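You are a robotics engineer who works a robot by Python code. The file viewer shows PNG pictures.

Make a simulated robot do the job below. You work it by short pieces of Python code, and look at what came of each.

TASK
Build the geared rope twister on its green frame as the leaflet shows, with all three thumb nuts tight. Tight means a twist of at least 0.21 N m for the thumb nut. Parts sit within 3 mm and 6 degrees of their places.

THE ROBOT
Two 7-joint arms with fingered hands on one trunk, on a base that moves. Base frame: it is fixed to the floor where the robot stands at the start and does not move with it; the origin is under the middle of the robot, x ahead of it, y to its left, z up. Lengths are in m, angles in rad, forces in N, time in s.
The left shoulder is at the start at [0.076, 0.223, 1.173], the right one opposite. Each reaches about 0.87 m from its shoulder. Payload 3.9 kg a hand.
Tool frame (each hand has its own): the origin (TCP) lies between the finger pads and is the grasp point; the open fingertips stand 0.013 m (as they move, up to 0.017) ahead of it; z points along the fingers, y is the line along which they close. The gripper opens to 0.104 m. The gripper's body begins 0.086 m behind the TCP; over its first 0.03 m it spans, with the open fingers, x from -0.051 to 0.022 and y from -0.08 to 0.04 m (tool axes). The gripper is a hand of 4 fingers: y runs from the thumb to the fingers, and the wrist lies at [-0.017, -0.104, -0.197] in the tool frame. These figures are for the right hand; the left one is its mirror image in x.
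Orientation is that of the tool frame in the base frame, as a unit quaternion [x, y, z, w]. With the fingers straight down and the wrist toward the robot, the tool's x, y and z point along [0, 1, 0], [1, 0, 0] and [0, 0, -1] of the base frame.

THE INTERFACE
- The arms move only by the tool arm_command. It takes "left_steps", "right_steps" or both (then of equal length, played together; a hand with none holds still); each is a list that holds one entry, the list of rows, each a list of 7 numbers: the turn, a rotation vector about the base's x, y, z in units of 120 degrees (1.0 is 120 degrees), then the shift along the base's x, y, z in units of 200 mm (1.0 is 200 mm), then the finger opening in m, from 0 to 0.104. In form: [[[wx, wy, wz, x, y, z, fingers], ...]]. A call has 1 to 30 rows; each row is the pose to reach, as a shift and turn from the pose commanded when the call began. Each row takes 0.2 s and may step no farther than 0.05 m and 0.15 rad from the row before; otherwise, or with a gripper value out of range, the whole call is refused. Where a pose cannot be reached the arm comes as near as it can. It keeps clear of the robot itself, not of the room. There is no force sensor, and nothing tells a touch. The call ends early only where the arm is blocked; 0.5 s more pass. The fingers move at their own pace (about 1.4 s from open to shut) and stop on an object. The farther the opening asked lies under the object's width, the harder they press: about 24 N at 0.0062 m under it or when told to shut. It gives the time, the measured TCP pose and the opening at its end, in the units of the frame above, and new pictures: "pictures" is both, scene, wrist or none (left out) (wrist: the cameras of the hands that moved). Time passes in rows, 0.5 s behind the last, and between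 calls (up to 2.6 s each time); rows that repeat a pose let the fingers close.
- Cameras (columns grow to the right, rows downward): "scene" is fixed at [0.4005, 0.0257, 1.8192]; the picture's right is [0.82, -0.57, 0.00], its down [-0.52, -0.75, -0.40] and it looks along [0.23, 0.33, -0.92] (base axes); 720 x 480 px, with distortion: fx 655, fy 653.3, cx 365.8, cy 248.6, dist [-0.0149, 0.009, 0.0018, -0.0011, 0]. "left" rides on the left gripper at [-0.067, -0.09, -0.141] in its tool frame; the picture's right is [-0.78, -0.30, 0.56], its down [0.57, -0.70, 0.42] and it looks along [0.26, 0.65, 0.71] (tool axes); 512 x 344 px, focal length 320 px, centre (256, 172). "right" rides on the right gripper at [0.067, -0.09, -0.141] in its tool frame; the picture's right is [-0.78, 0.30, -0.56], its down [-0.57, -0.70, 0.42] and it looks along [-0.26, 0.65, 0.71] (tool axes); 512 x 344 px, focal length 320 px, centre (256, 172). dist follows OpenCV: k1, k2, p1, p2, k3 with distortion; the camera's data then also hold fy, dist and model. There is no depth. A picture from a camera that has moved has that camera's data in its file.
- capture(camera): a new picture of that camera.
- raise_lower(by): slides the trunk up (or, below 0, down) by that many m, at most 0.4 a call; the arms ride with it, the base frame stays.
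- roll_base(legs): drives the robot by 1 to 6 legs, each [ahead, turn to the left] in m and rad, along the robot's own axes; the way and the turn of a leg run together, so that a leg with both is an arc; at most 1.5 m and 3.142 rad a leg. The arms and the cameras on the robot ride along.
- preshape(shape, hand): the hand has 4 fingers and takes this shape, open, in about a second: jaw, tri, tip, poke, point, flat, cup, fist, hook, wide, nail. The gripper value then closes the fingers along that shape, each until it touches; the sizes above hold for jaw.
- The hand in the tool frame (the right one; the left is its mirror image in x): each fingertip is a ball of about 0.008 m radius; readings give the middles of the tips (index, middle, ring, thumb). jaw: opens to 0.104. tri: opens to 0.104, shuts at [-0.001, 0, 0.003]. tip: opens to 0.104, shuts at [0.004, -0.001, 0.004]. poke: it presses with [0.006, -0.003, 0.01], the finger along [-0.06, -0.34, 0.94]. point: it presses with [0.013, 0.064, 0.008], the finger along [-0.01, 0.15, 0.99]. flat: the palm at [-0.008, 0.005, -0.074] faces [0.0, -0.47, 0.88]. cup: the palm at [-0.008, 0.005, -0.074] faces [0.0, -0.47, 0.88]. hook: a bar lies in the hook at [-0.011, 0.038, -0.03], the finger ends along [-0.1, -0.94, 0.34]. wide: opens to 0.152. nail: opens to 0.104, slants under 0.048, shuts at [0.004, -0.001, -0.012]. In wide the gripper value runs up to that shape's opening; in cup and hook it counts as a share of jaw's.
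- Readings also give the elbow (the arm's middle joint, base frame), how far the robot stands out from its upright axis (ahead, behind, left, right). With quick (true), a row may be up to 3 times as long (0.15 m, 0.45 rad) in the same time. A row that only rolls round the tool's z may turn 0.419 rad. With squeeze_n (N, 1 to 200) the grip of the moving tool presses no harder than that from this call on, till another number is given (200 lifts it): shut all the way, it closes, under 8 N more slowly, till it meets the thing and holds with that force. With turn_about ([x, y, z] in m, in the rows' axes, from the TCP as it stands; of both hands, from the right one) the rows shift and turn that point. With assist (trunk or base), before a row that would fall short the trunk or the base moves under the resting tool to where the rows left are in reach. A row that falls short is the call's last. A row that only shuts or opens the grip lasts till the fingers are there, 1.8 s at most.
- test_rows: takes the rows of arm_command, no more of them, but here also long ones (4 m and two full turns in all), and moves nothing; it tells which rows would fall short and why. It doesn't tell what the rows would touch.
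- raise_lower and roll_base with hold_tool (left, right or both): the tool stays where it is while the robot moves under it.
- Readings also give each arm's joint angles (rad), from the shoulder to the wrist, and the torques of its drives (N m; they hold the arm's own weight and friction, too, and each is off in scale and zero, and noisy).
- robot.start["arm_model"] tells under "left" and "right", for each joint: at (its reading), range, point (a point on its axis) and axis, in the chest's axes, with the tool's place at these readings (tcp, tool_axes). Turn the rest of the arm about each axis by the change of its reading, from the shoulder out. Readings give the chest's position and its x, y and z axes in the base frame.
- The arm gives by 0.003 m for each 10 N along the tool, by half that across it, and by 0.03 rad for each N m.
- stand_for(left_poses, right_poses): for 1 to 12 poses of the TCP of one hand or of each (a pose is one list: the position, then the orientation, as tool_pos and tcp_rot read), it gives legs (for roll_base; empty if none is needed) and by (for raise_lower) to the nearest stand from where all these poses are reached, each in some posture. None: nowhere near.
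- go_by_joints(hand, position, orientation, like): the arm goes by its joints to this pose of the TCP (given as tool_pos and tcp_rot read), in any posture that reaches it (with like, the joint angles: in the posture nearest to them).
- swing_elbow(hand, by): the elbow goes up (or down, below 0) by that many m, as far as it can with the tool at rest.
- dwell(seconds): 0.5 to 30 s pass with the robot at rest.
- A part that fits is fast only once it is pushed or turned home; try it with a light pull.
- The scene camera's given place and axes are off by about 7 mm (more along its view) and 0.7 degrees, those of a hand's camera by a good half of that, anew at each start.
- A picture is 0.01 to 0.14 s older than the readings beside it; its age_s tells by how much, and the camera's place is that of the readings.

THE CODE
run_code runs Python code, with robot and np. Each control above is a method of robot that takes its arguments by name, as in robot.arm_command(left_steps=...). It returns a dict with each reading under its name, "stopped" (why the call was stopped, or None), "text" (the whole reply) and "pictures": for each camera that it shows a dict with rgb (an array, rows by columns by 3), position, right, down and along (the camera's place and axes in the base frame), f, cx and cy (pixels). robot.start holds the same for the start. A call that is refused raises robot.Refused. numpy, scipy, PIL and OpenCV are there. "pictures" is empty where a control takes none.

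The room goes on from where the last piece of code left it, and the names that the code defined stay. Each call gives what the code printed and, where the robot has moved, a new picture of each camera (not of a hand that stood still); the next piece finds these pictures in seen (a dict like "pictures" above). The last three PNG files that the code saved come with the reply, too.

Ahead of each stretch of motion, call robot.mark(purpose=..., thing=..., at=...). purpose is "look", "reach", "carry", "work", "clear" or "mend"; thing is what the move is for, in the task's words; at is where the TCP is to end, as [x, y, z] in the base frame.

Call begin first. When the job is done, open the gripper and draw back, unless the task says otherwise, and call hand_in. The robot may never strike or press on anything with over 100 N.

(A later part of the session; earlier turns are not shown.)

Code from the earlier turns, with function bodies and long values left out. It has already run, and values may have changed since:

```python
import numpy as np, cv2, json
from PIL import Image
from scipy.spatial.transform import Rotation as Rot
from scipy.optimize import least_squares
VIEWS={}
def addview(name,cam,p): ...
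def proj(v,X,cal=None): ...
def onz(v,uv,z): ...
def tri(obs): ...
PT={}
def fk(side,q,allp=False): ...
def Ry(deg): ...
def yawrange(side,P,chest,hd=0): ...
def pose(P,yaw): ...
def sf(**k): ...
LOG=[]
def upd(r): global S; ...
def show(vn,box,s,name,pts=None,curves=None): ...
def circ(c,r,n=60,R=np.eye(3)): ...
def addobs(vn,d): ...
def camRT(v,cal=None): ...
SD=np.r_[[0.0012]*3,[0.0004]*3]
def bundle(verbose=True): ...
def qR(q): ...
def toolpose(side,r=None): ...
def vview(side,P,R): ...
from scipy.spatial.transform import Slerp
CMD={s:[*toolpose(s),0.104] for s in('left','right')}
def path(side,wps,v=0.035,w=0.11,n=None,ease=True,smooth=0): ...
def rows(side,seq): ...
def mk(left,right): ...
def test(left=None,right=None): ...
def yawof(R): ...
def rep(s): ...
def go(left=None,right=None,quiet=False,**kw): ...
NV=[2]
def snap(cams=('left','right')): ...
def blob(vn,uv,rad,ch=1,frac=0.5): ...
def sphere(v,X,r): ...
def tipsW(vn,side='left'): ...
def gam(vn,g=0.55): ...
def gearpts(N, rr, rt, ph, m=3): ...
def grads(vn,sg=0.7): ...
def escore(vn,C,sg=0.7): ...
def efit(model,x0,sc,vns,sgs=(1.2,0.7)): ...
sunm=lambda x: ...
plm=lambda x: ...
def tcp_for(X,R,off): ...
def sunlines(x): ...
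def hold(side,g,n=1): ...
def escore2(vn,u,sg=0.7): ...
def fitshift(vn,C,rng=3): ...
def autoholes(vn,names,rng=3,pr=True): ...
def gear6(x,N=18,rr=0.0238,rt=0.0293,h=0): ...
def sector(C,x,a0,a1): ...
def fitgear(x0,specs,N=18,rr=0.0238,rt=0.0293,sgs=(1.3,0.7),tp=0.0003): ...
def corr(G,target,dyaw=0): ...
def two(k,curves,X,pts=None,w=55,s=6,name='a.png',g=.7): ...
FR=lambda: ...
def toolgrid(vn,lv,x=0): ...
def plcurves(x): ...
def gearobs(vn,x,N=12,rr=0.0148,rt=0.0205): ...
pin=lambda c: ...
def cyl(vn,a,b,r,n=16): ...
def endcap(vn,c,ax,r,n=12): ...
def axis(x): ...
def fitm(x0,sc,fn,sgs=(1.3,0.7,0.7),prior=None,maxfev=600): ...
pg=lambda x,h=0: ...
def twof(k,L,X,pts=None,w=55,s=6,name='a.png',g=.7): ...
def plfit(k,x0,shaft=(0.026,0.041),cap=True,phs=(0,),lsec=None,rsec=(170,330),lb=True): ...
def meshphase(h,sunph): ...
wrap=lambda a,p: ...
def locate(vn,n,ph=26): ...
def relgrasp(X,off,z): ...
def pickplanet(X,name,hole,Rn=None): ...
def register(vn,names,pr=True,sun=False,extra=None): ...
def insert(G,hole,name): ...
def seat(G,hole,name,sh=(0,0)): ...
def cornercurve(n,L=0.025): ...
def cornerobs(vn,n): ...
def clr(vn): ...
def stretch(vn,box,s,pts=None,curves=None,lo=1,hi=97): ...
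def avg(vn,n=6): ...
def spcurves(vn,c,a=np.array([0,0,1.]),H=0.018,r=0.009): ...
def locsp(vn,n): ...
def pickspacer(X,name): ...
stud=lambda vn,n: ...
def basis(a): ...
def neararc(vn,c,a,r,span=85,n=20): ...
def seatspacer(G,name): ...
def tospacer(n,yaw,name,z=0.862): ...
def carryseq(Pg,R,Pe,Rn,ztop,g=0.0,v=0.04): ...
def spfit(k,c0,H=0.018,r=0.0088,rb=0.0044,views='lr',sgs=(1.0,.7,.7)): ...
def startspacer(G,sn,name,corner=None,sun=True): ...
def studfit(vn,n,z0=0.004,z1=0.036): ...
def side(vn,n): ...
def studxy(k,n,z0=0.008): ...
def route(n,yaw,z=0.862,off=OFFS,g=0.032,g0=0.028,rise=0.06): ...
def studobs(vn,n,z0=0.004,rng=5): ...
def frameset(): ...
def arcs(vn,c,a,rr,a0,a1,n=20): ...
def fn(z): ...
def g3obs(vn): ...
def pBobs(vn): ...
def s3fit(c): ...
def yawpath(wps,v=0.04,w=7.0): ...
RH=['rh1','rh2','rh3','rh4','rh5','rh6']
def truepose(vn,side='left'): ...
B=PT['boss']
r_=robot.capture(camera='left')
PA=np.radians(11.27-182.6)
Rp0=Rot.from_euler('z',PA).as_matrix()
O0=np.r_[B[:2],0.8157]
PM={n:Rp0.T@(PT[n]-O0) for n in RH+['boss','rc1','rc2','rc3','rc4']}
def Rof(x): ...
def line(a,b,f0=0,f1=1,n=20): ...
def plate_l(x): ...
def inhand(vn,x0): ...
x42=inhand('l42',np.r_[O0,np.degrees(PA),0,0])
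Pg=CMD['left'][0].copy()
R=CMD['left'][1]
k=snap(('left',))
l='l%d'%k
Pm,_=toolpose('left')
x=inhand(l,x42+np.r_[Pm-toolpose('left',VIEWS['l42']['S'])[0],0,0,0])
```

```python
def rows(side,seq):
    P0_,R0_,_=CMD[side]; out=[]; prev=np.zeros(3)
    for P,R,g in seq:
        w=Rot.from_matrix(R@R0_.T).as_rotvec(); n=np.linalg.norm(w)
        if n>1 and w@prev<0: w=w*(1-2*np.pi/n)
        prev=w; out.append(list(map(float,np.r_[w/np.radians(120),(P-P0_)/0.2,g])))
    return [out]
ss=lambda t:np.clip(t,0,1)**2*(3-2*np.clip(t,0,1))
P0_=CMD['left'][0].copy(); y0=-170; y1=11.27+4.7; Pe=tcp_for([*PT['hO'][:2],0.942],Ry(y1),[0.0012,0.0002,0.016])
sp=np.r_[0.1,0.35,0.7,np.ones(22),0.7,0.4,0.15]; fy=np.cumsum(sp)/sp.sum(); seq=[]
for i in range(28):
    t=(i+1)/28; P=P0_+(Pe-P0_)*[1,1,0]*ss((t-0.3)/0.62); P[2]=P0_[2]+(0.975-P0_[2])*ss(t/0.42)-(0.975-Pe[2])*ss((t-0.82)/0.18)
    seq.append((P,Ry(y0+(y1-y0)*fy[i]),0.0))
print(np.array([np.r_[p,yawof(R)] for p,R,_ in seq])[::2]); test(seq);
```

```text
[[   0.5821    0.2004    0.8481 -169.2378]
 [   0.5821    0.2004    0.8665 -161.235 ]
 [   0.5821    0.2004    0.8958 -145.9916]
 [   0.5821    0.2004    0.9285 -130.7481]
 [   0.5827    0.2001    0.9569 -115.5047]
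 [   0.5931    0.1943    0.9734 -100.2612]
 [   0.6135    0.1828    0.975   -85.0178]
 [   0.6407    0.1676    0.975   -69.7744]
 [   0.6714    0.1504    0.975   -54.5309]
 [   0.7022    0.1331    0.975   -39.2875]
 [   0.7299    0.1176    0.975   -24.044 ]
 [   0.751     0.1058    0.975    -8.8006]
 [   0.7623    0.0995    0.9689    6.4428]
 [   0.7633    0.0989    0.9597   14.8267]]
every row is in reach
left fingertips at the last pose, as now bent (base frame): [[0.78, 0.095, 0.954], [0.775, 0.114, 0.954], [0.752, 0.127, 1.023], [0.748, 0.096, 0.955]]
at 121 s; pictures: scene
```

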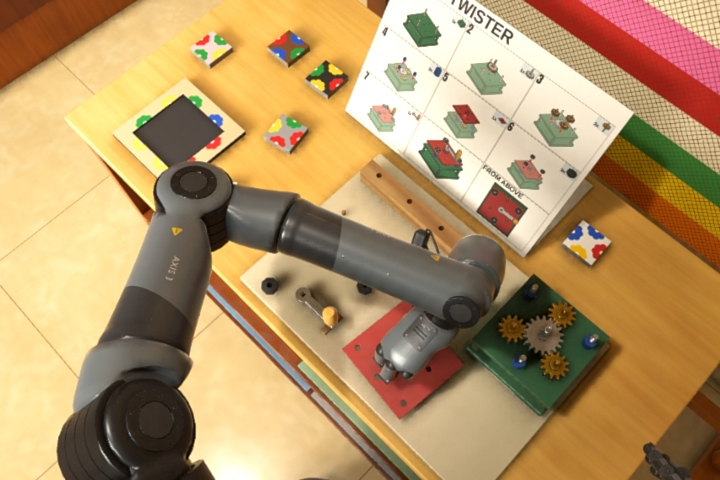

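```python
robot.mark(purpose='carry',thing='red plate',at=Pe.tolist())
go(seq); k=snap(('left','right','scene')); l,r='l%d'%k,'r%d'%k
x0=np.r_[PT['hO'][:2],0.942,11.27,0,0]; x=inhand(l,x0); print(x)
def plate_all(x):
    T=lambda C:C@Rof(x).T+x[:3]; q=np.array([PM[n] for n in('rc1','rc2','rc3','rc4','rc1')])
    return [T(circ(PM[n],.0048,24)) for n in RH]+[T(q),T(q-[0,0,.005])]
show(gam(l,.7),(215,60,512,344),3.6,'a.png',FR(),plate_l(x)+[np.array([PT[n] for n in('g1','g2','g3','g4','g1')])]);
show(gam(r,.7),(0,50,200,260),5.5,'b.png',FR(),plate_all(x));
```

```text
left P [0.7646 0.0997 0.9576] err mm [ 1.3  0.8 -0.4] rot err deg [-0.09  0.07  0.04] yaw 16.0 gap 0.0126
  q [1.026, 0.909, -1.084, 2.053, 0.675, -1.602, 1.55] tq [17.97, 4.63, 14.19, 1.55, -1.54, 0.17, -0.03]
  tips [[-0.0079, 0.0144, 0.0032], [0.0109, 0.0153, 0.0036], [0.0302, -0.0037, -0.0649], [0.0011, -0.0156, 0.0025]]
views 44
l44 0.364 in tool mm [ 1.4 -0.8 16.4] tilt in tool [2.25 0.85] yaw rel -4.9
[ 0.7633  0.1009  0.9427 10.9398 -2.5118  0.3442]
at 127 s; pictures: scene, left, a.png, b.png
```

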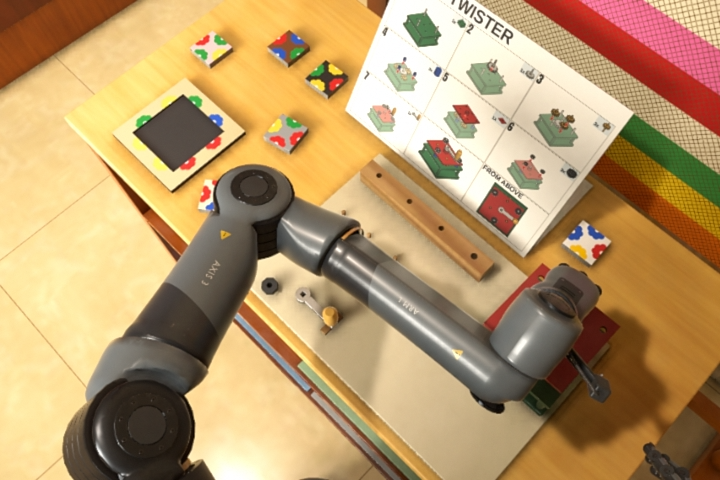

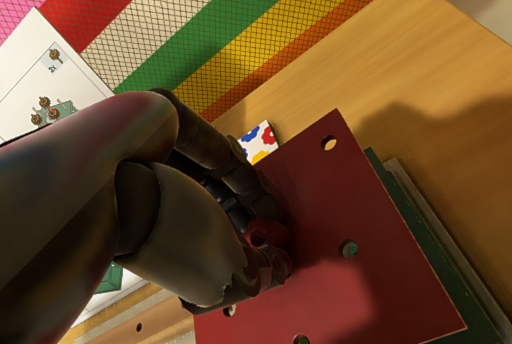

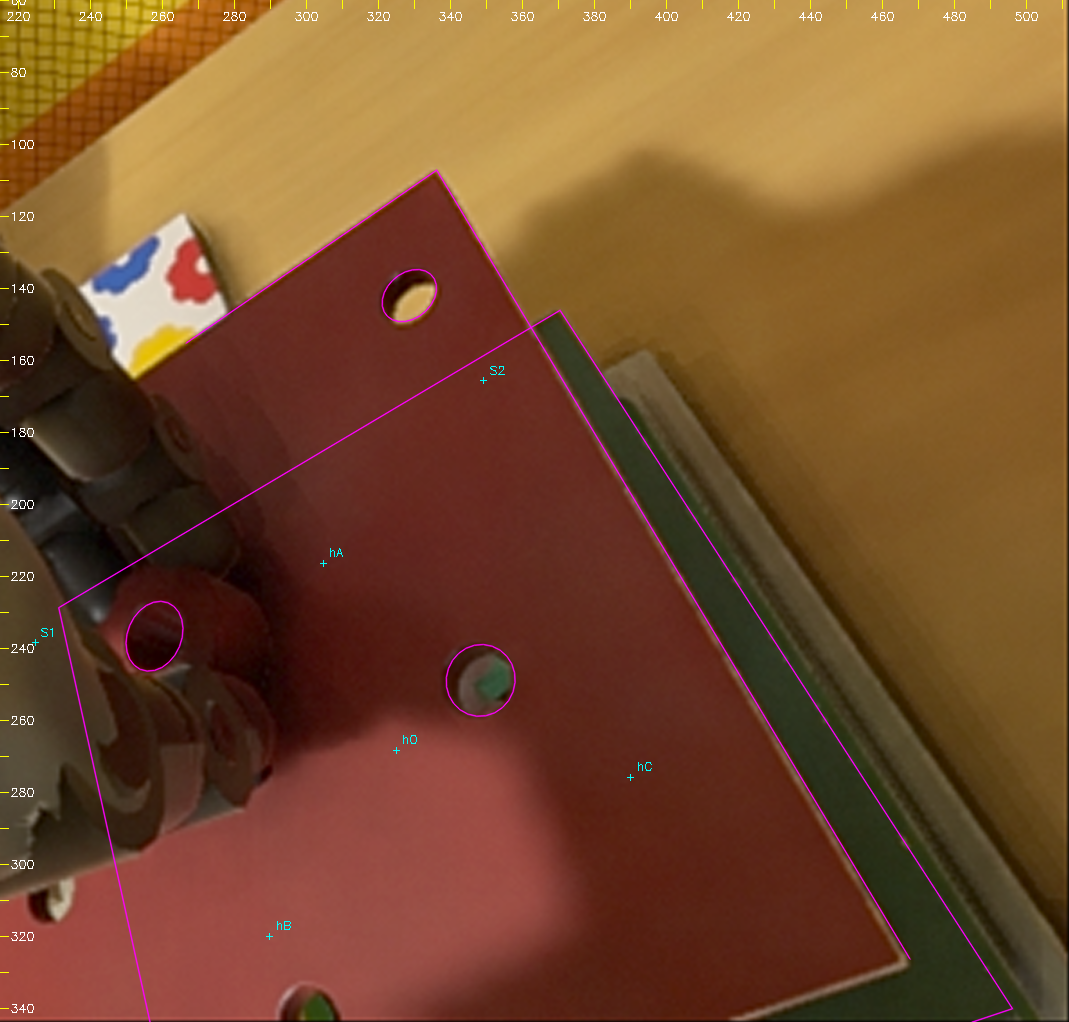

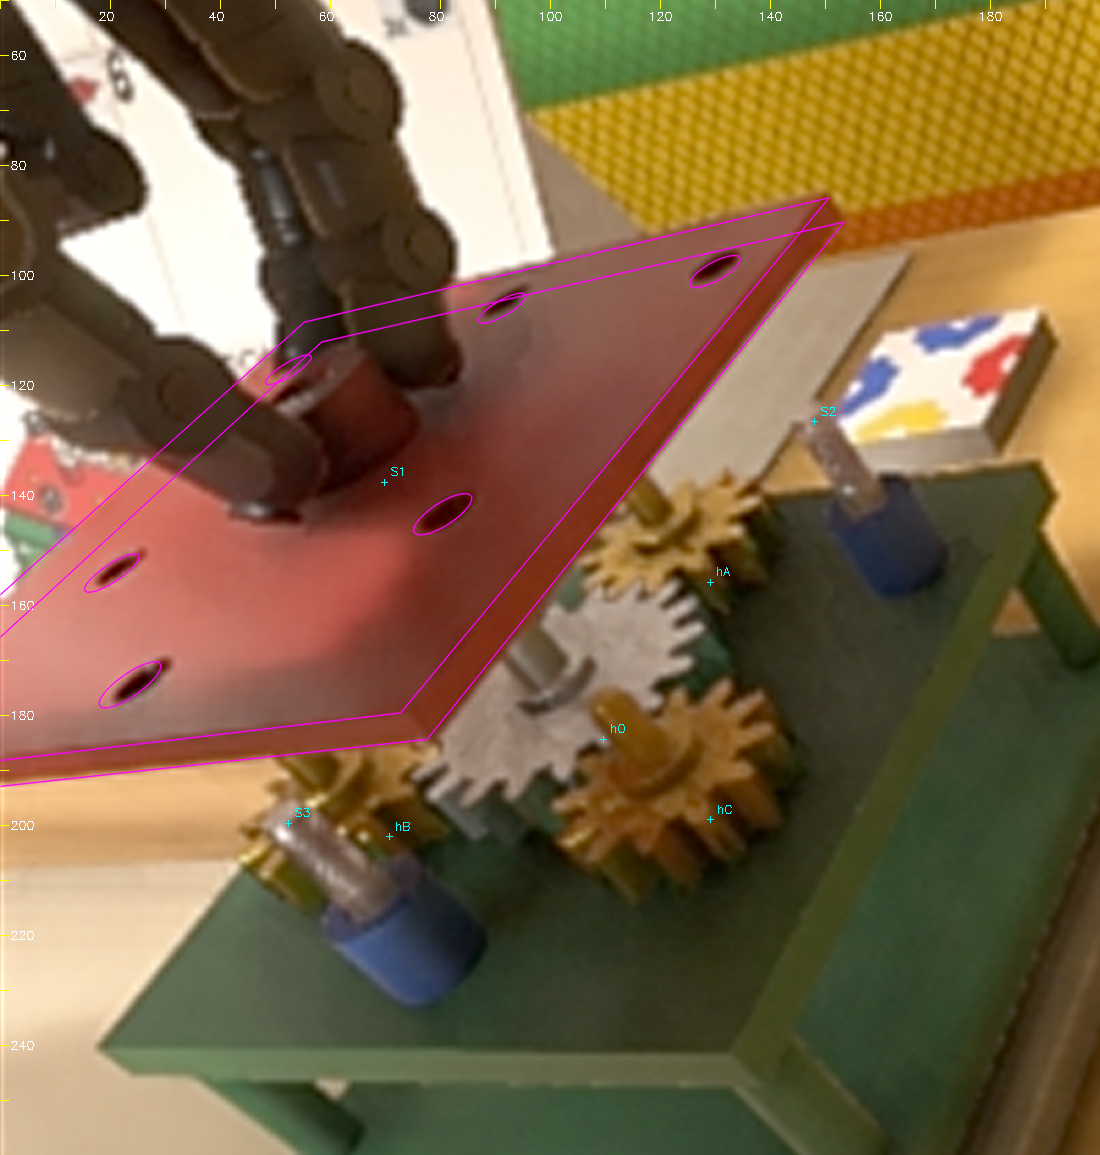

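```python
def ecc(ref,vn,box):
    f=lambda n:cv2.GaussianBlur(np.log(VIEWS[n]['rgb'].astype(np.float32).mean(2)+8),(0,0),0.7)-cv2.GaussianBlur(np.log(VIEWS[n]['rgb'].astype(np.float32).mean(2)+8),(0,0),3)
    a=f(ref)[box[1]:box[3],box[0]:box[2]]; W=np.array([[1,0,box[0]],[0,1,box[1]]],np.float32)
    cc,W=cv2.findTransformECC(a,f(vn),W,cv2.MOTION_TRANSLATION,(3,60,1e-5),None,1); return W[:,2]-box[:2],cc
def regright(vn,ref='r27',pr=True):
    v=VIEWS[vn]; X=[];U=[]
    for n,box in (('g4',(8,226,60,262)),('g3',(118,228,178,280)),('g2',(176,126,225,185))):
        d,cc=ecc(ref,vn,box)
        if pr: print(n,np.round(d,2),round(cc,2),end='; ')
        if cc>0.7: X.append(PT[n]); U.append(proj(VIEWS[ref],PT[n])+d)
    X=np.array(X);U=np.array(U); d0=VIEWS[ref]['d']
    def f(d): v['d']=d; return np.r_[((proj(v,X)-U)/0.15).ravel(),(d-d0)/SD]
    v['d']=least_squares(f,d0.copy(),x_scale=0.001,loss='soft_l1').x
    if pr: print(np.round(v['d']*1000,1))
def platefit(k,x0,joint=True,extraL=None):
    l,r='l%d'%k,'r%d'%k; avg(l,2); avg(r,2); regright(r); vl=VIEWS[l]
    def fn(z):
        vl['d']=np.r_[0,0,0,z[6:9]]; T=lambda C:C@Rof(z).T+z[:3]; dn=np.array([0,0,-.005])
        L=[(l,C,w) for C,w in zip(plate_l(z),(1.5,1.5,1,1,.7))]+[(l,T(line(PM['rc1'],PM['rc2'],0,.2)),.4)]
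        L+=[(r,T(circ(PM[n],.0048,24)),.8) for n in('rh1','rh2','rh3','rh5','rh6')]
        L+=[(r,T(line(PM['rc1'],PM['rc4'])),1),(r,T(line(PM['rc1'],PM['rc2'],0,.7)+dn),.7),(r,T(line(PM['rc1'],PM['rc4'])+dn),.7),(r,T(line(PM['rc4'],PM['rc3'],0,.5)),.7)]
        return L
    z,s=fitm(np.r_[x0,0,0,0],[.0005]*3+[.4]*3+[.0004]*3,fn,sgs=(1.2,.7,.7),prior=lambda z:0.001*np.sum((z[6:9]/0.001)**2),maxfev=900)
    L=fn(z); print('plate',np.round(z,4),round(s,3),'off mm',np.round((z[:2]-PT['hO'][:2])*1000,2),'yaw err',round(z[3]-11.27,2))
    a=show(gam(l,.7),(225,90,500,344),2.6,None,FR(),[C for vn,C,_ in L if vn==l]+[np.array([PT[n] for n in('g1','g2','g3','g4','g1')])])
    b=show(gam(r,.7),(0,75,200,240),4.003,None,FR(),[C for vn,C,_ in L if vn==r]); h=min(len(a),len(b)); Image.fromarray(np.hstack([a[:h],b[:h]])).save('a.png')
    return z[:6]
X=platefit(44,x); print(PT['hO'],PT['sun'])
```

```text
g4 [-0.39  0.08] 0.99; g3 [0.35 0.28] 0.63; g2 [-0.29 -0.15] 0.85; [-2.9  0.6  0.7  0.2  0.1  0. ]
plate [ 0.7643  0.1012  0.9416 10.887  -2.368  -0.1912  0.0001 -0.0004  0.0005] 0.381 off mm [1.16 1.04] yaw err -0.38
[0.7631 0.1001 0.8721] [0.7632 0.1004 0.8859]
at 127 s; pictures: a.png
```

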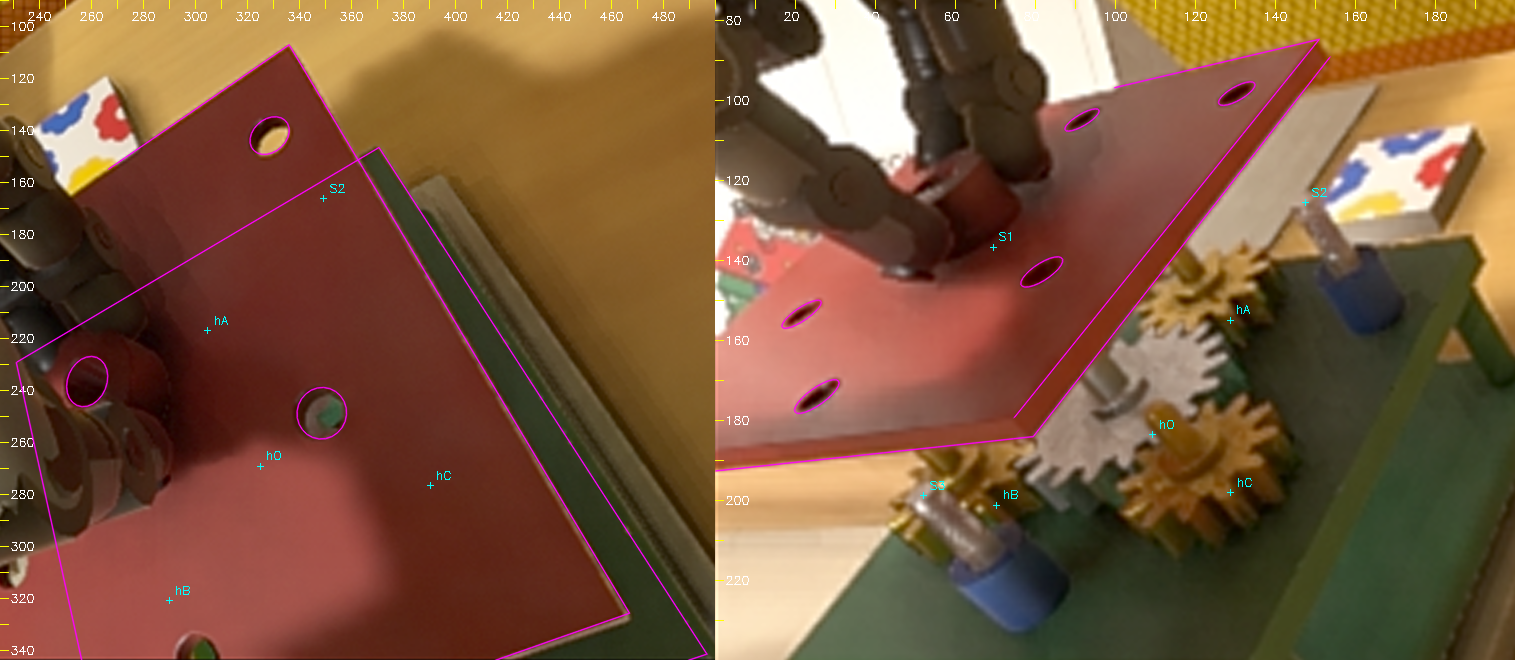

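```python
P,R=corr(X,[*PT['sun'][:2],0.938],11.27-X[3])
robot.mark(purpose='carry',thing='red plate',at=(P-[0,0,0.0185]).tolist())
Pm=(P+CMD['left'][0])/2; Rm=Slerp([0,1],Rot.from_matrix([CMD['left'][1],R]))(0.6).as_matrix()
go([(Pm,Rm,0.0)]+[(P-[0,0,h],R,0.0) for h in (0,0.003,0.006,0.010,0.015,0.0185)]); k=snap()
X=platefit(k,np.r_[PT['hO'][:2],0.9195,11.27,0,0])
```

```text
left P [0.7617 0.0982 0.9365] err mm [-0.6  0.8  0.7] rot err deg [-0.19  0.02 -0.  ] yaw 16.3 gap 0.0131
  q [1.018, 0.876, -1.133, 2.025, 0.623, -1.613, 1.564] tq [17.55, 5.33, 14.09, 1.63, -1.52, 0.16, -0.05]
  tips [[-0.0079, 0.0144, 0.0032], [0.0109, 0.0153, 0.0036], [0.0302, -0.0037, -0.0649], [0.0004, -0.0158, 0.0018]]
views 45
g4 [-0.43  0.1 ] 0.99; g3 [0.57 0.38] 0.48; g2 [-0.32 -0.17] 0.85; [-2.9  0.6  0.8  0.2  0.1  0.1]
plate [ 0.7639  0.1003  0.9204 12.0555  0.8784 -0.6052  0.0003  0.0003  0.0003] 0.387 off mm [0.73 0.2 ] yaw err 0.79
at 128 s; pictures: scene, left, a.png
```

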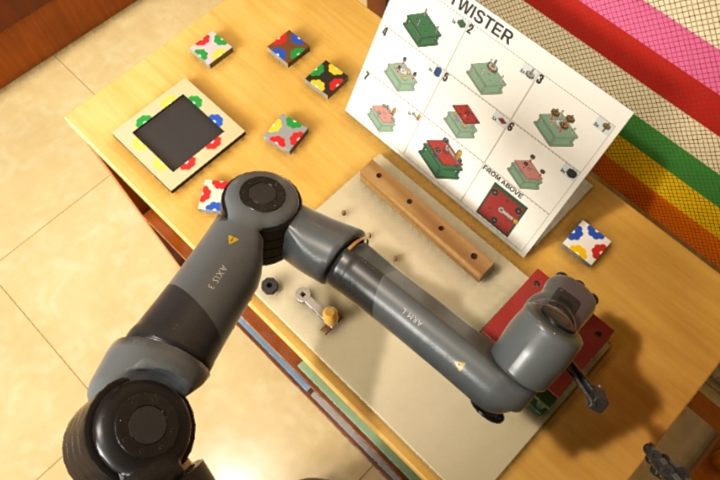

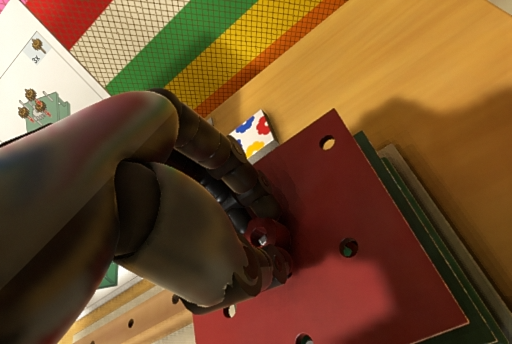

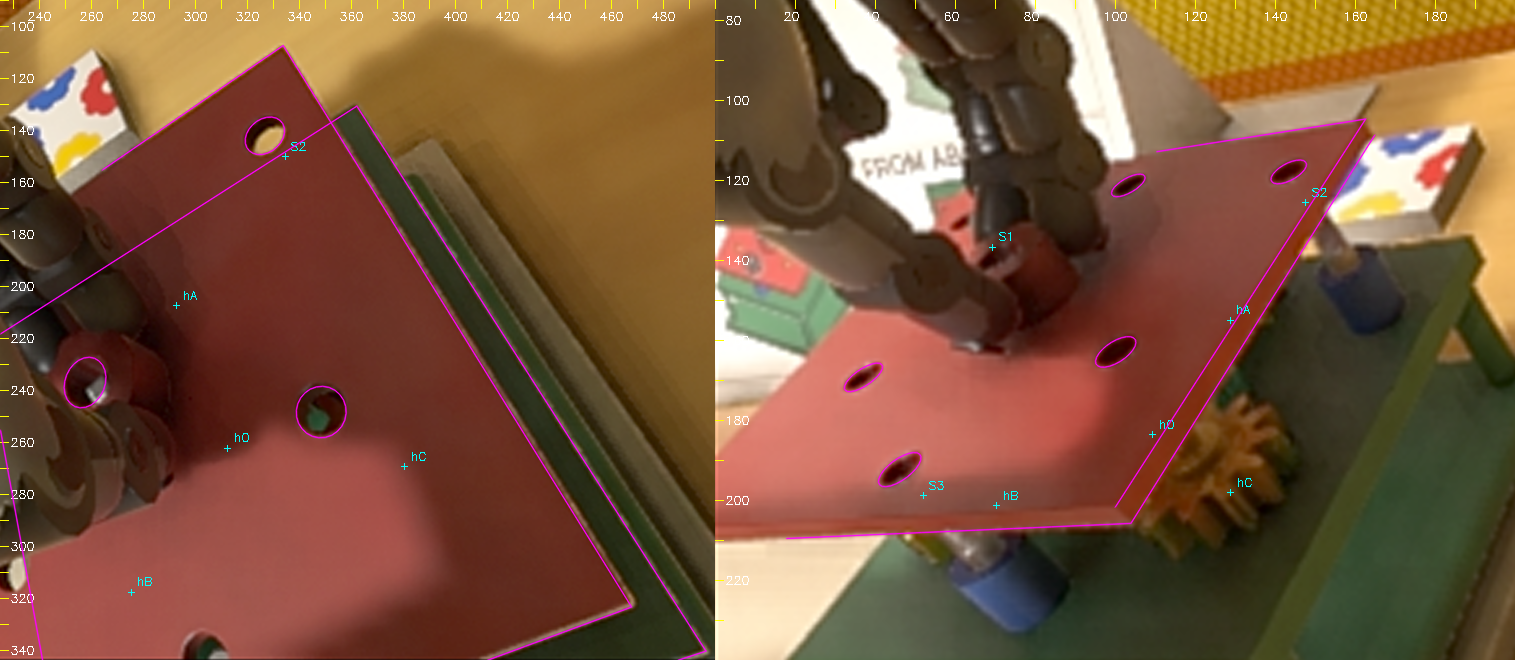

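```python
P,R=corr(X,[*PT['sun'][:2],X[2]],11.27-X[3])
robot.mark(purpose='carry',thing='red plate',at=(P-[0,0,0.008]).tolist())
go([(P-[0,0,h],R,0.0) for h in (0.001,0.0025,0.004,0.0053,0.0066,0.008)]); k=snap()
X=platefit(k,np.r_[PT['hO'][:2],0.9127,11.27,0,0])
```

```text
left P [0.7624 0.0987 0.9271] err mm [ 0.7  1.  -0.7] rot err deg [-0.21 -0.04 -0.19] yaw 15.4 gap 0.0131
  q [1.0, 0.881, -1.131, 2.021, 0.623, -1.58, 1.55] tq [18.26, 4.43, 13.97, 1.62, -1.51, 0.21, -0.05]
  tips [[-0.0079, 0.0144, 0.0032], [0.0109, 0.0153, 0.0036], [0.0302, -0.0037, -0.0649], [0.0004, -0.0158, 0.0018]]
views 46
g4 [-0.31  0.14] 0.98; g3 [0.62 0.43] 0.49; g2 [-0.26 -0.16] 0.85; [-3.   0.7  1.   0.2  0.1  0.1]
plate [ 0.7628  0.0986  0.9134 11.6878  0.1707  0.4913 -0.0004 -0.0011 -0.0005] 0.361 off mm [-0.36 -1.49] yaw err 0.42
at 130 s; pictures: scene, left, a.png
```

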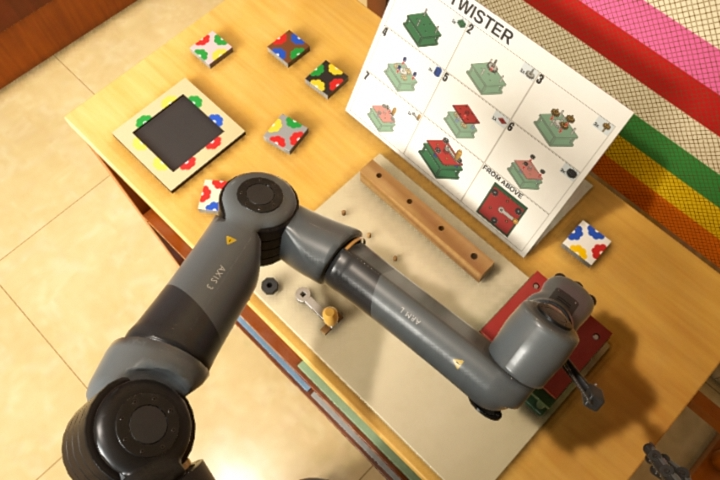

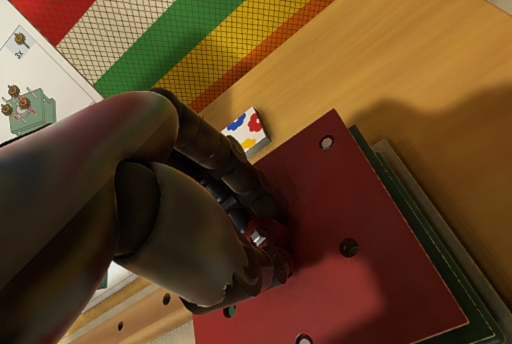

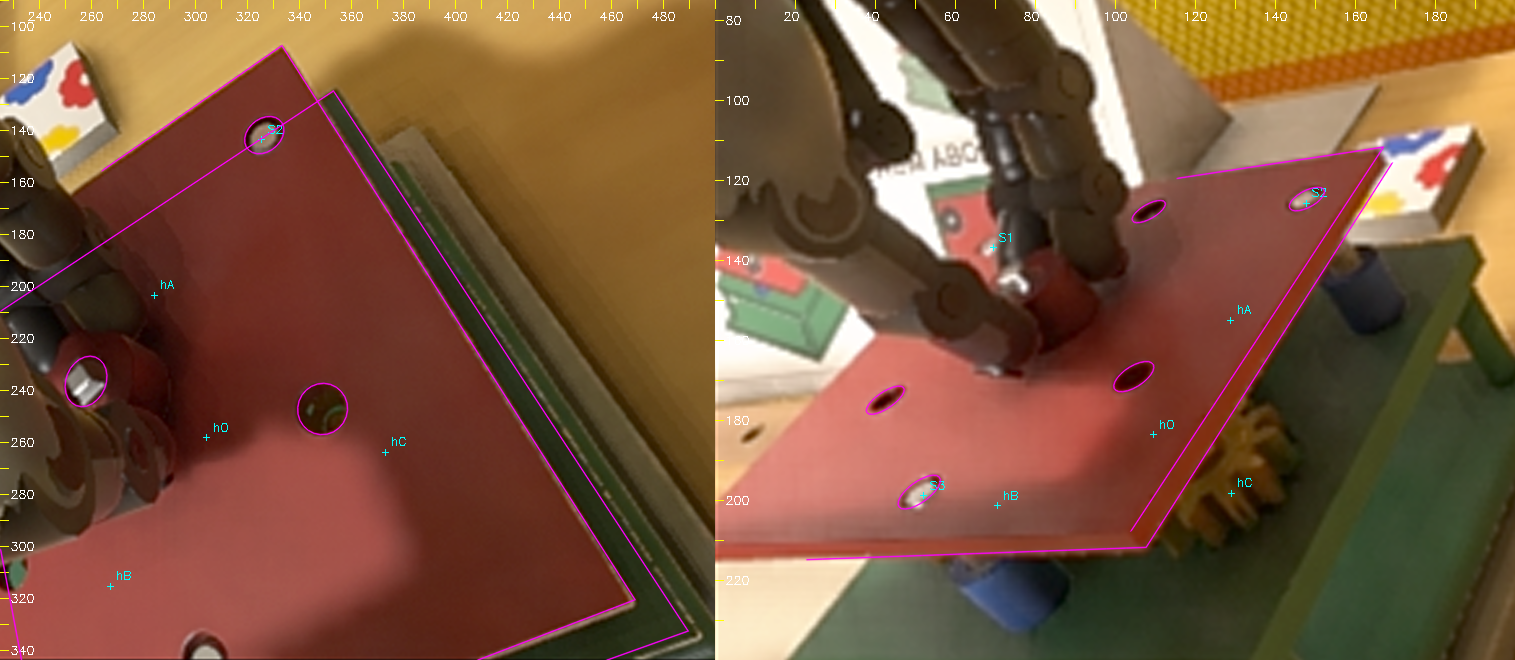

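```python
P=CMD['left'][0].copy()+[0,0.0003,0]; R=CMD['left'][1]
robot.mark(purpose='carry',thing='red plate',at=(P-[0,0,0.0085]).tolist())
go([(P-[0,0,h],R,0.0) for h in (0.002,0.0038,0.0053,0.0068,0.0085)]); k=snap()
X=platefit(k,np.r_[PT['hO'][:2],0.9043,11.27,0,0])
```

```text
left P [0.7626 0.0975 0.9194] err mm [ 0.9 -0.5  0.1] rot err deg [-0.21 -0.04 -0.19] yaw 15.4 gap 0.0131
  q [0.988, 0.878, -1.141, 2.016, 0.606, -1.567, 1.555] tq [17.9, 4.6, 14.03, 1.58, -1.49, 0.14, -0.1]
  tips [[-0.0079, 0.0144, 0.0032], [0.0109, 0.0153, 0.0036], [0.0302, -0.0037, -0.0649], [0.0004, -0.0158, 0.0018]]
views 47
g4 [-0.32  0.09] 0.98; g3 [0.57 0.31] 0.52; g2 [-0.31 -0.18] 0.86; [-3.   0.7  0.9  0.2  0.1  0.1]
plate [ 0.7621  0.099   0.9045 10.9886  0.2143  0.9808  0.     -0.0009 -0.0001] 0.316 off mm [-1.02 -1.13] yaw err -0.28
at 132 s; pictures: scene, left, a.png
```

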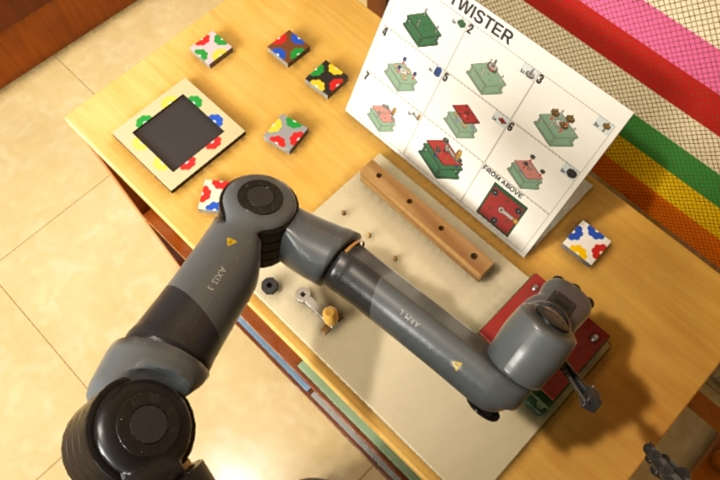

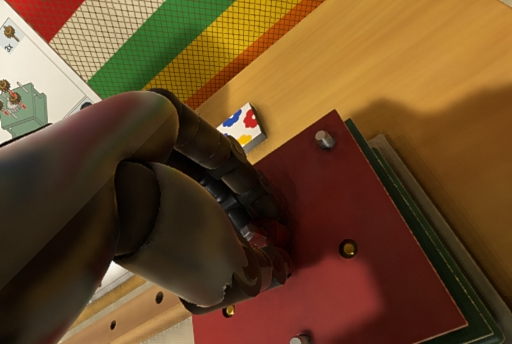

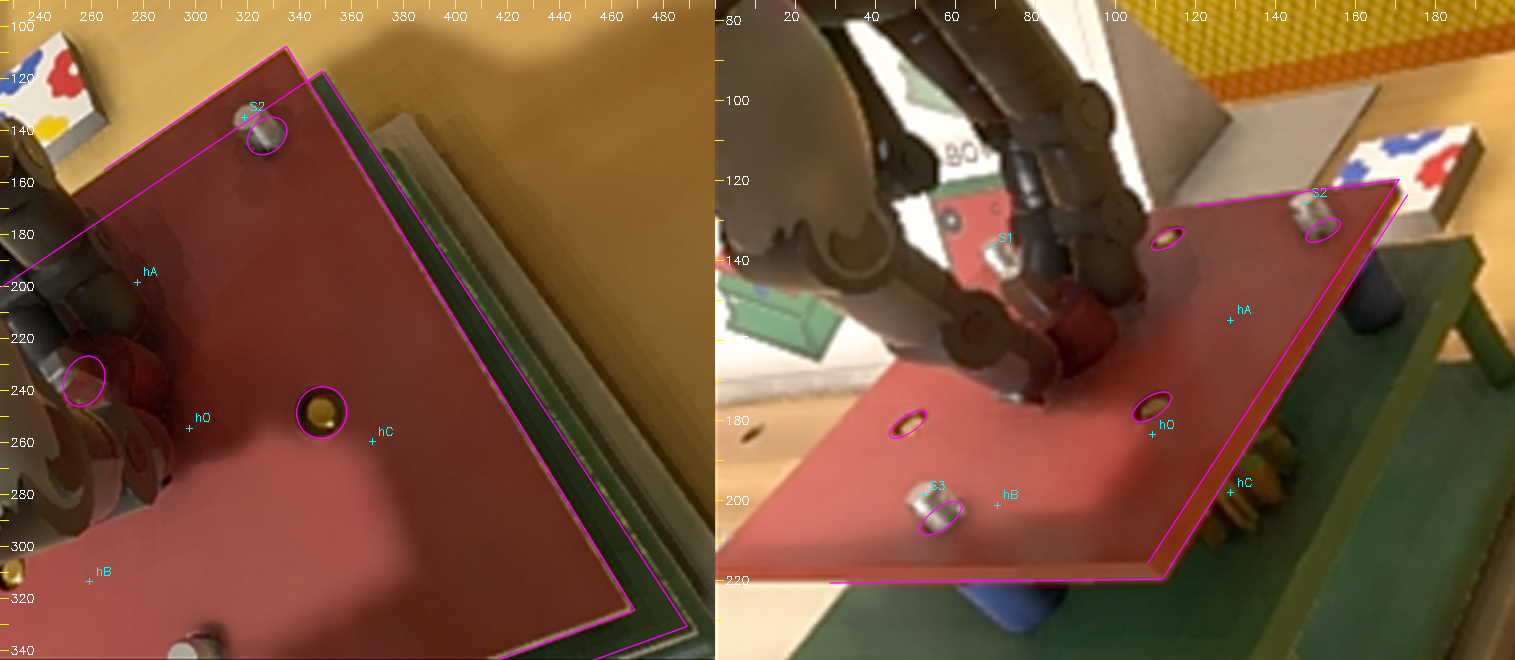

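```python
P=CMD['left'][0].copy()+[0.0003,0.0003,0]; R=CMD['left'][1]
robot.mark(purpose='carry',thing='red plate',at=(P-[0,0,0.0108]).tolist())
go([(P-[0,0,h],R,0.0) for h in (0.003,0.006,0.009,0.0108)]); k=snap()
X=platefit(k,np.r_[PT['hO'][:2],0.8945,11.27,0,0])
octa=lambda c,R_,ph,n=6:np.concatenate([line(c+R_*np.array([np.cos(a),np.sin(a),0]),c+R_*np.array([np.cos(a+np.pi/4),np.sin(a+np.pi/4),0]),0,1,n)[:(-1 if i<7 else None)] for i,a in enumerate(np.radians(ph+45*np.arange(8)))])
NUT={}
for n,vs in (('n1',['l34','l0','s0']),('n2',['l0','s0']),('n3',['l29','l1','l0','s0'])):
    fn=lambda z:[(v,C,w*(3 if v in('l34','l29') else 1)) for v in vs for C,w in((octa(np.r_[z[:2],0.824],z[3],z[2]),2),(circ(np.r_[z[:2],0.824],0.0045),1))]
    b=max([fitm(np.r_[PT[n][:2],p,0.0145],[.0005,.0005,4,.0005],fn,sgs=(1,.7),maxfev=200) for p in(0,15,30)],key=lambda a:a[1]); NUT[n]=b[0]; print(n,b)
z=NUT['n1']; c=np.r_[z[:2],0.824]
a=show(gam('l34',.7),(345,200,425,280),8,None,None,[octa(c,z[3],z[2]),octa(c-[0,0,.014],z[3],z[2]),circ(c,.0045)])
z=NUT['n3']; c=np.r_[z[:2],0.824]
b=show(gam('l29',.7),(432,200,512,280),8,None,None,[octa(c,z[3],z[2]),octa(c-[0,0,.014],z[3],z[2]),circ(c,.0045)]); Image.fromarray(np.hstack([a,b])).save('b.png')
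```

```text
left P [0.7627 0.0977 0.9116] err mm [ 0.7 -0.6  3.1] rot err deg [-0.19 -0.2  -0.19] yaw 15.4 gap 0.0131
  q [0.976, 0.871, -1.152, 2.002, 0.586, -1.552, 1.559] tq [15.26, 3.97, 10.29, 1.14, -0.84, 0.12, -0.01]
  tips [[-0.0079, 0.0144, 0.0032], [0.0109, 0.0153, 0.0036], [0.0302, -0.0037, -0.0649], [0.0004, -0.0158, 0.0018]]
views 48
g4 [ 0.2 -0.2] 0.94; g3 [0.76 0.1 ] 0.51; g2 [-0.18 -0.23] 0.85; [ 0.1  1.   0.8  0.6 -0.2 -0.2]
plate [ 0.7622  0.0993  0.8971 11.1866  0.2909  0.183  -0.     -0.0006  0.0007] 0.308 off mm [-0.98 -0.84] yaw err -0.08
n1 (array([  0.4789,   0.4138, -10.4633,   0.014 ]), np.float64(0.3759351152397409))
n2 (array([0.5809, 0.4446, 9.746 , 0.0149]), np.float64(0.41336161193036475))
n3 (array([ 0.6049,  0.3279, 10.7419,  0.0141]), np.float64(0.3545957599794413))
at 133 s; pictures: scene, left, a.png, b.png
```

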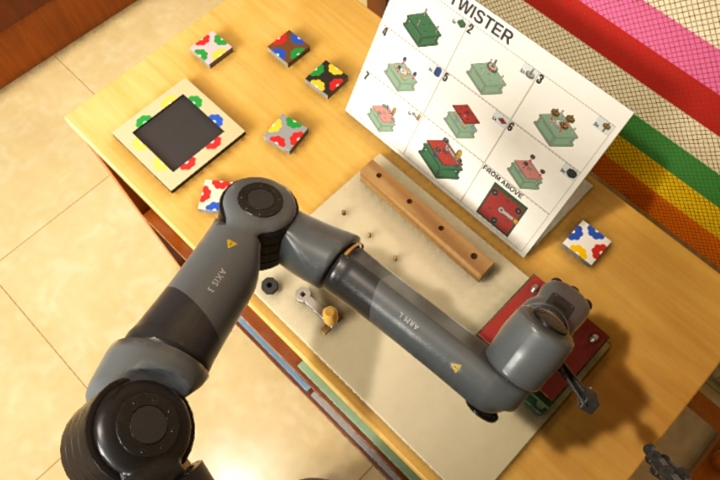

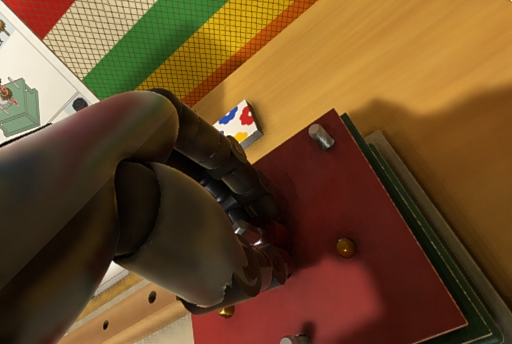

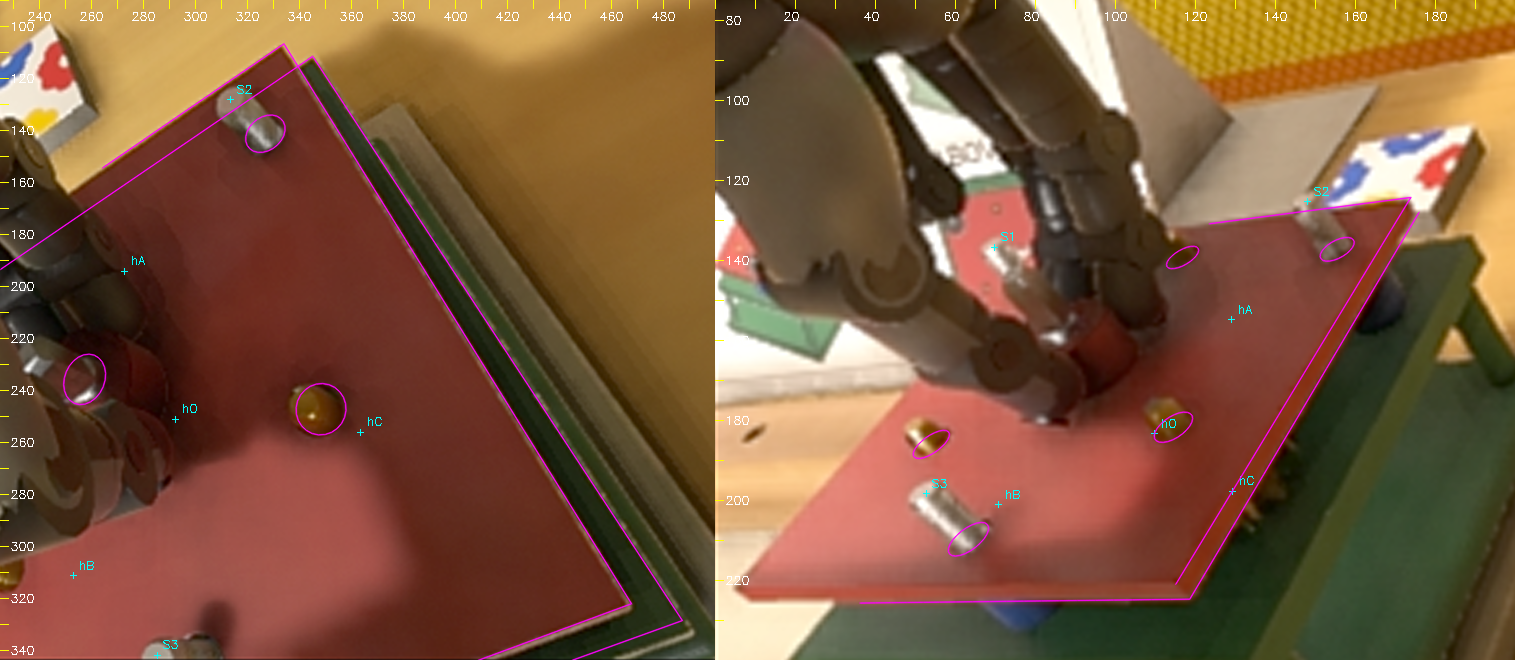

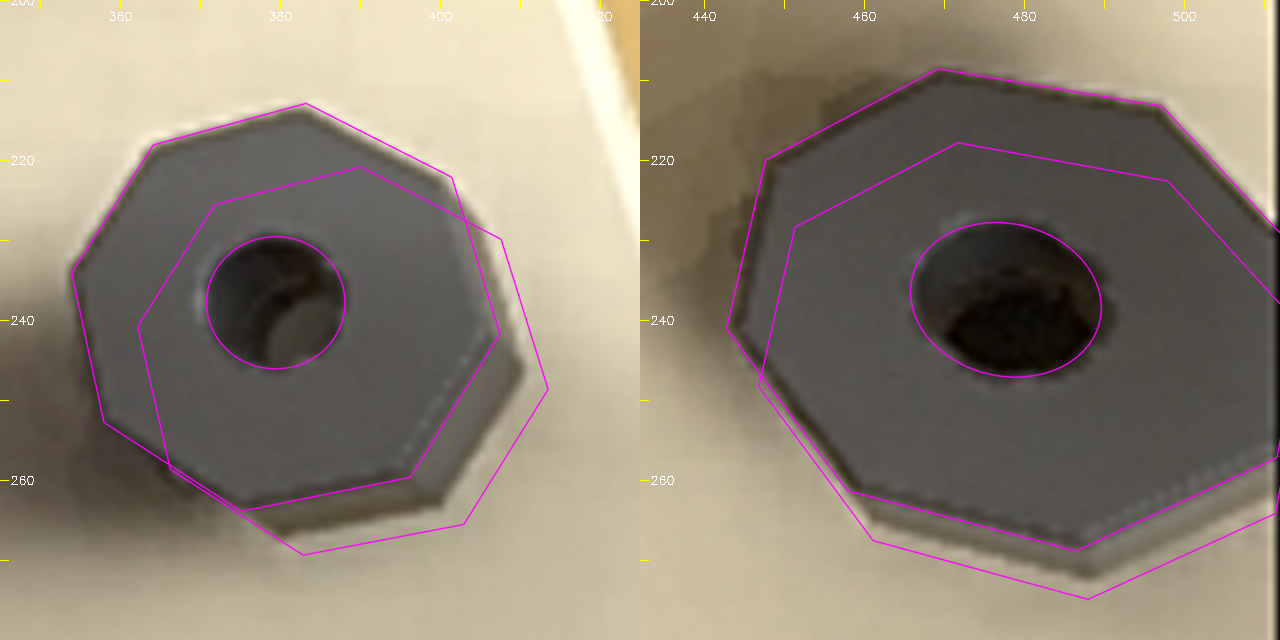

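```python
P0_=CMD['left'][0].copy(); R=CMD['left'][1]
robot.mark(purpose='clear',thing='red plate',at=(P0_+[0,0,0.05]).tolist())
go([(P0_+[0,0,0.002],R,0.03)]*3,quiet=True)
for n in NUT: PT[n]=np.r_[NUT[n][:2],0.824]
OFFN=[0.001,0.0003,0]
Ph,seq=route('n3',-11.8,z=0.862,off=OFFN,g=0.04,g0=0.03,rise=0.045)
robot.mark(purpose='reach',thing='first thumb nut',at=Ph.tolist())
go(seq); k=snap(('left','right','scene')); l,r='l%d'%k,'r%d'%k
def locnut(vn,n):
    z0=NUT[n]; fn=lambda z:[(vn,octa(np.r_[z[:2],0.824],0.014,z[2]),2),(vn,circ(np.r_[z[:2],0.824],0.0045),1.5)]
    z,s=fitm(z0[:3],[.001,.001,3],fn,sgs=(2,1,.7)); print(n,z,(z-z0[:3])*[1000,1000,1],s)
    a=show(gam(vn,.6),(230,180,350,300),6,None,None,[C for _,C,_ in fn(z)]); b=show(gam('r'+vn[1:],.7),(0,105,200,249),5,None); Image.fromarray(np.hstack([a,b])).save('a.png')
    return z
zn=locnut(l,'n3')
```

```text
left P [0.6043 0.326  0.8618] err mm [-0.1 -1.  -0.2] rot err deg [-0.25 -0.06  0.03] yaw -11.8 gap 0.0407
  q [0.183, 2.025, -0.958, 2.384, 0.215, -0.325, 1.515] tq [6.22, 11.34, 9.0, 0.03, -0.35, 0.03, -0.08]
  tips [[-0.0092, 0.0283, 0.0033], [0.0099, 0.0281, 0.0042], [0.0301, -0.0075, -0.0543], [0.0004, -0.0294, 0.0011]]
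views 49
n3 [ 0.6067  0.3292 11.817 ] [1.7952 1.319  1.075 ] 0.30594808001109913
at 137 s; pictures: scene, left, a.png
```

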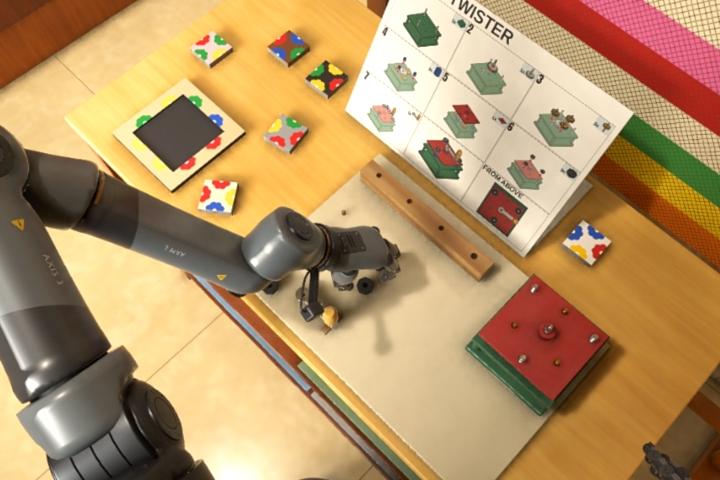

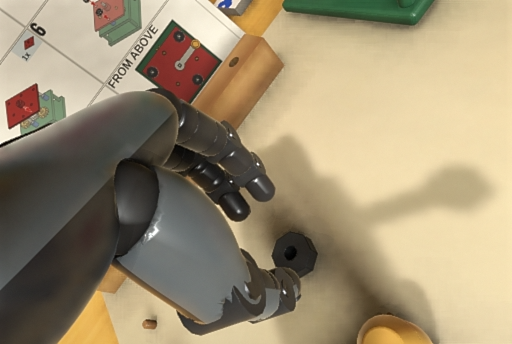

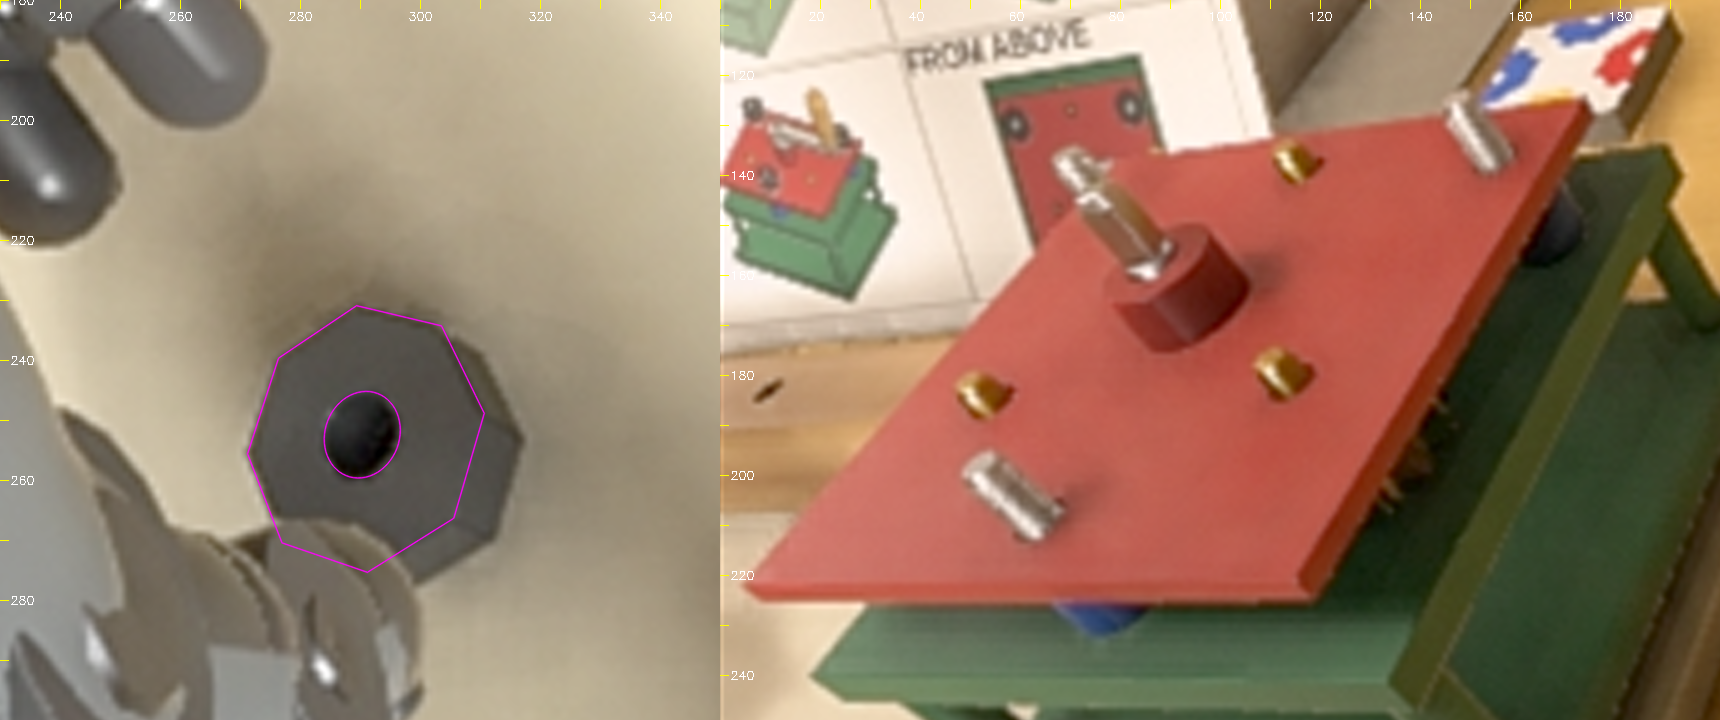

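```python
pts={n:PT[n] for n in['peg1','peg2','rk1','leaf','n3','g4','knob']}; pts['sunhole']=np.r_[PT['sun0'][:2],0.8475]
a=show(gam('l49',.8),(130,0,290,100),6,None,pts); b=show(gam('l49',.8),(120,290,280,344),6,None,pts)
Image.fromarray(np.vstack([a,b])).save('a.png')
def nutz(vn,z0):
    fn=lambda z:[(vn,octa(z[:3],0.014,z[3]),2),(vn,circ(z[:3],0.0045),1)]
    return fitm(z0,[.001,.001,.001,2],fn,sgs=(.7,.7))
for zz in (0.822,0.824,0.827): print(zz,tri(dict(l49=tuple(proj(VIEWS['l49'],[zn[0],zn[1],.824])),l29=tuple(proj(VIEWS['l29'],[*NUT['n3'][:2],.824])))),onz(VIEWS['l49'],proj(VIEWS['l49'],[zn[0],zn[1],.824]),zz))
print(S['chest position'],S['chest axes'],S['trunk travel left (down, up)'])
```

```text
0.822 [0.6043 0.3284 0.8278] [0.6079 0.3298 0.822 ]
0.824 [0.6043 0.3284 0.8278] [0.6067 0.3292 0.824 ]
0.827 [0.6043 0.3284 0.8278] [0.605  0.3284 0.827 ]
[0.1789, 0.0003, 1.1709] [[1.0, -0.0011, 0.0001], [0.0011, 1.0, -0.0004], [-0.0001, 0.0004, 1.0]] [-0.625, 0.315]
at 137 s; pictures: a.png
```

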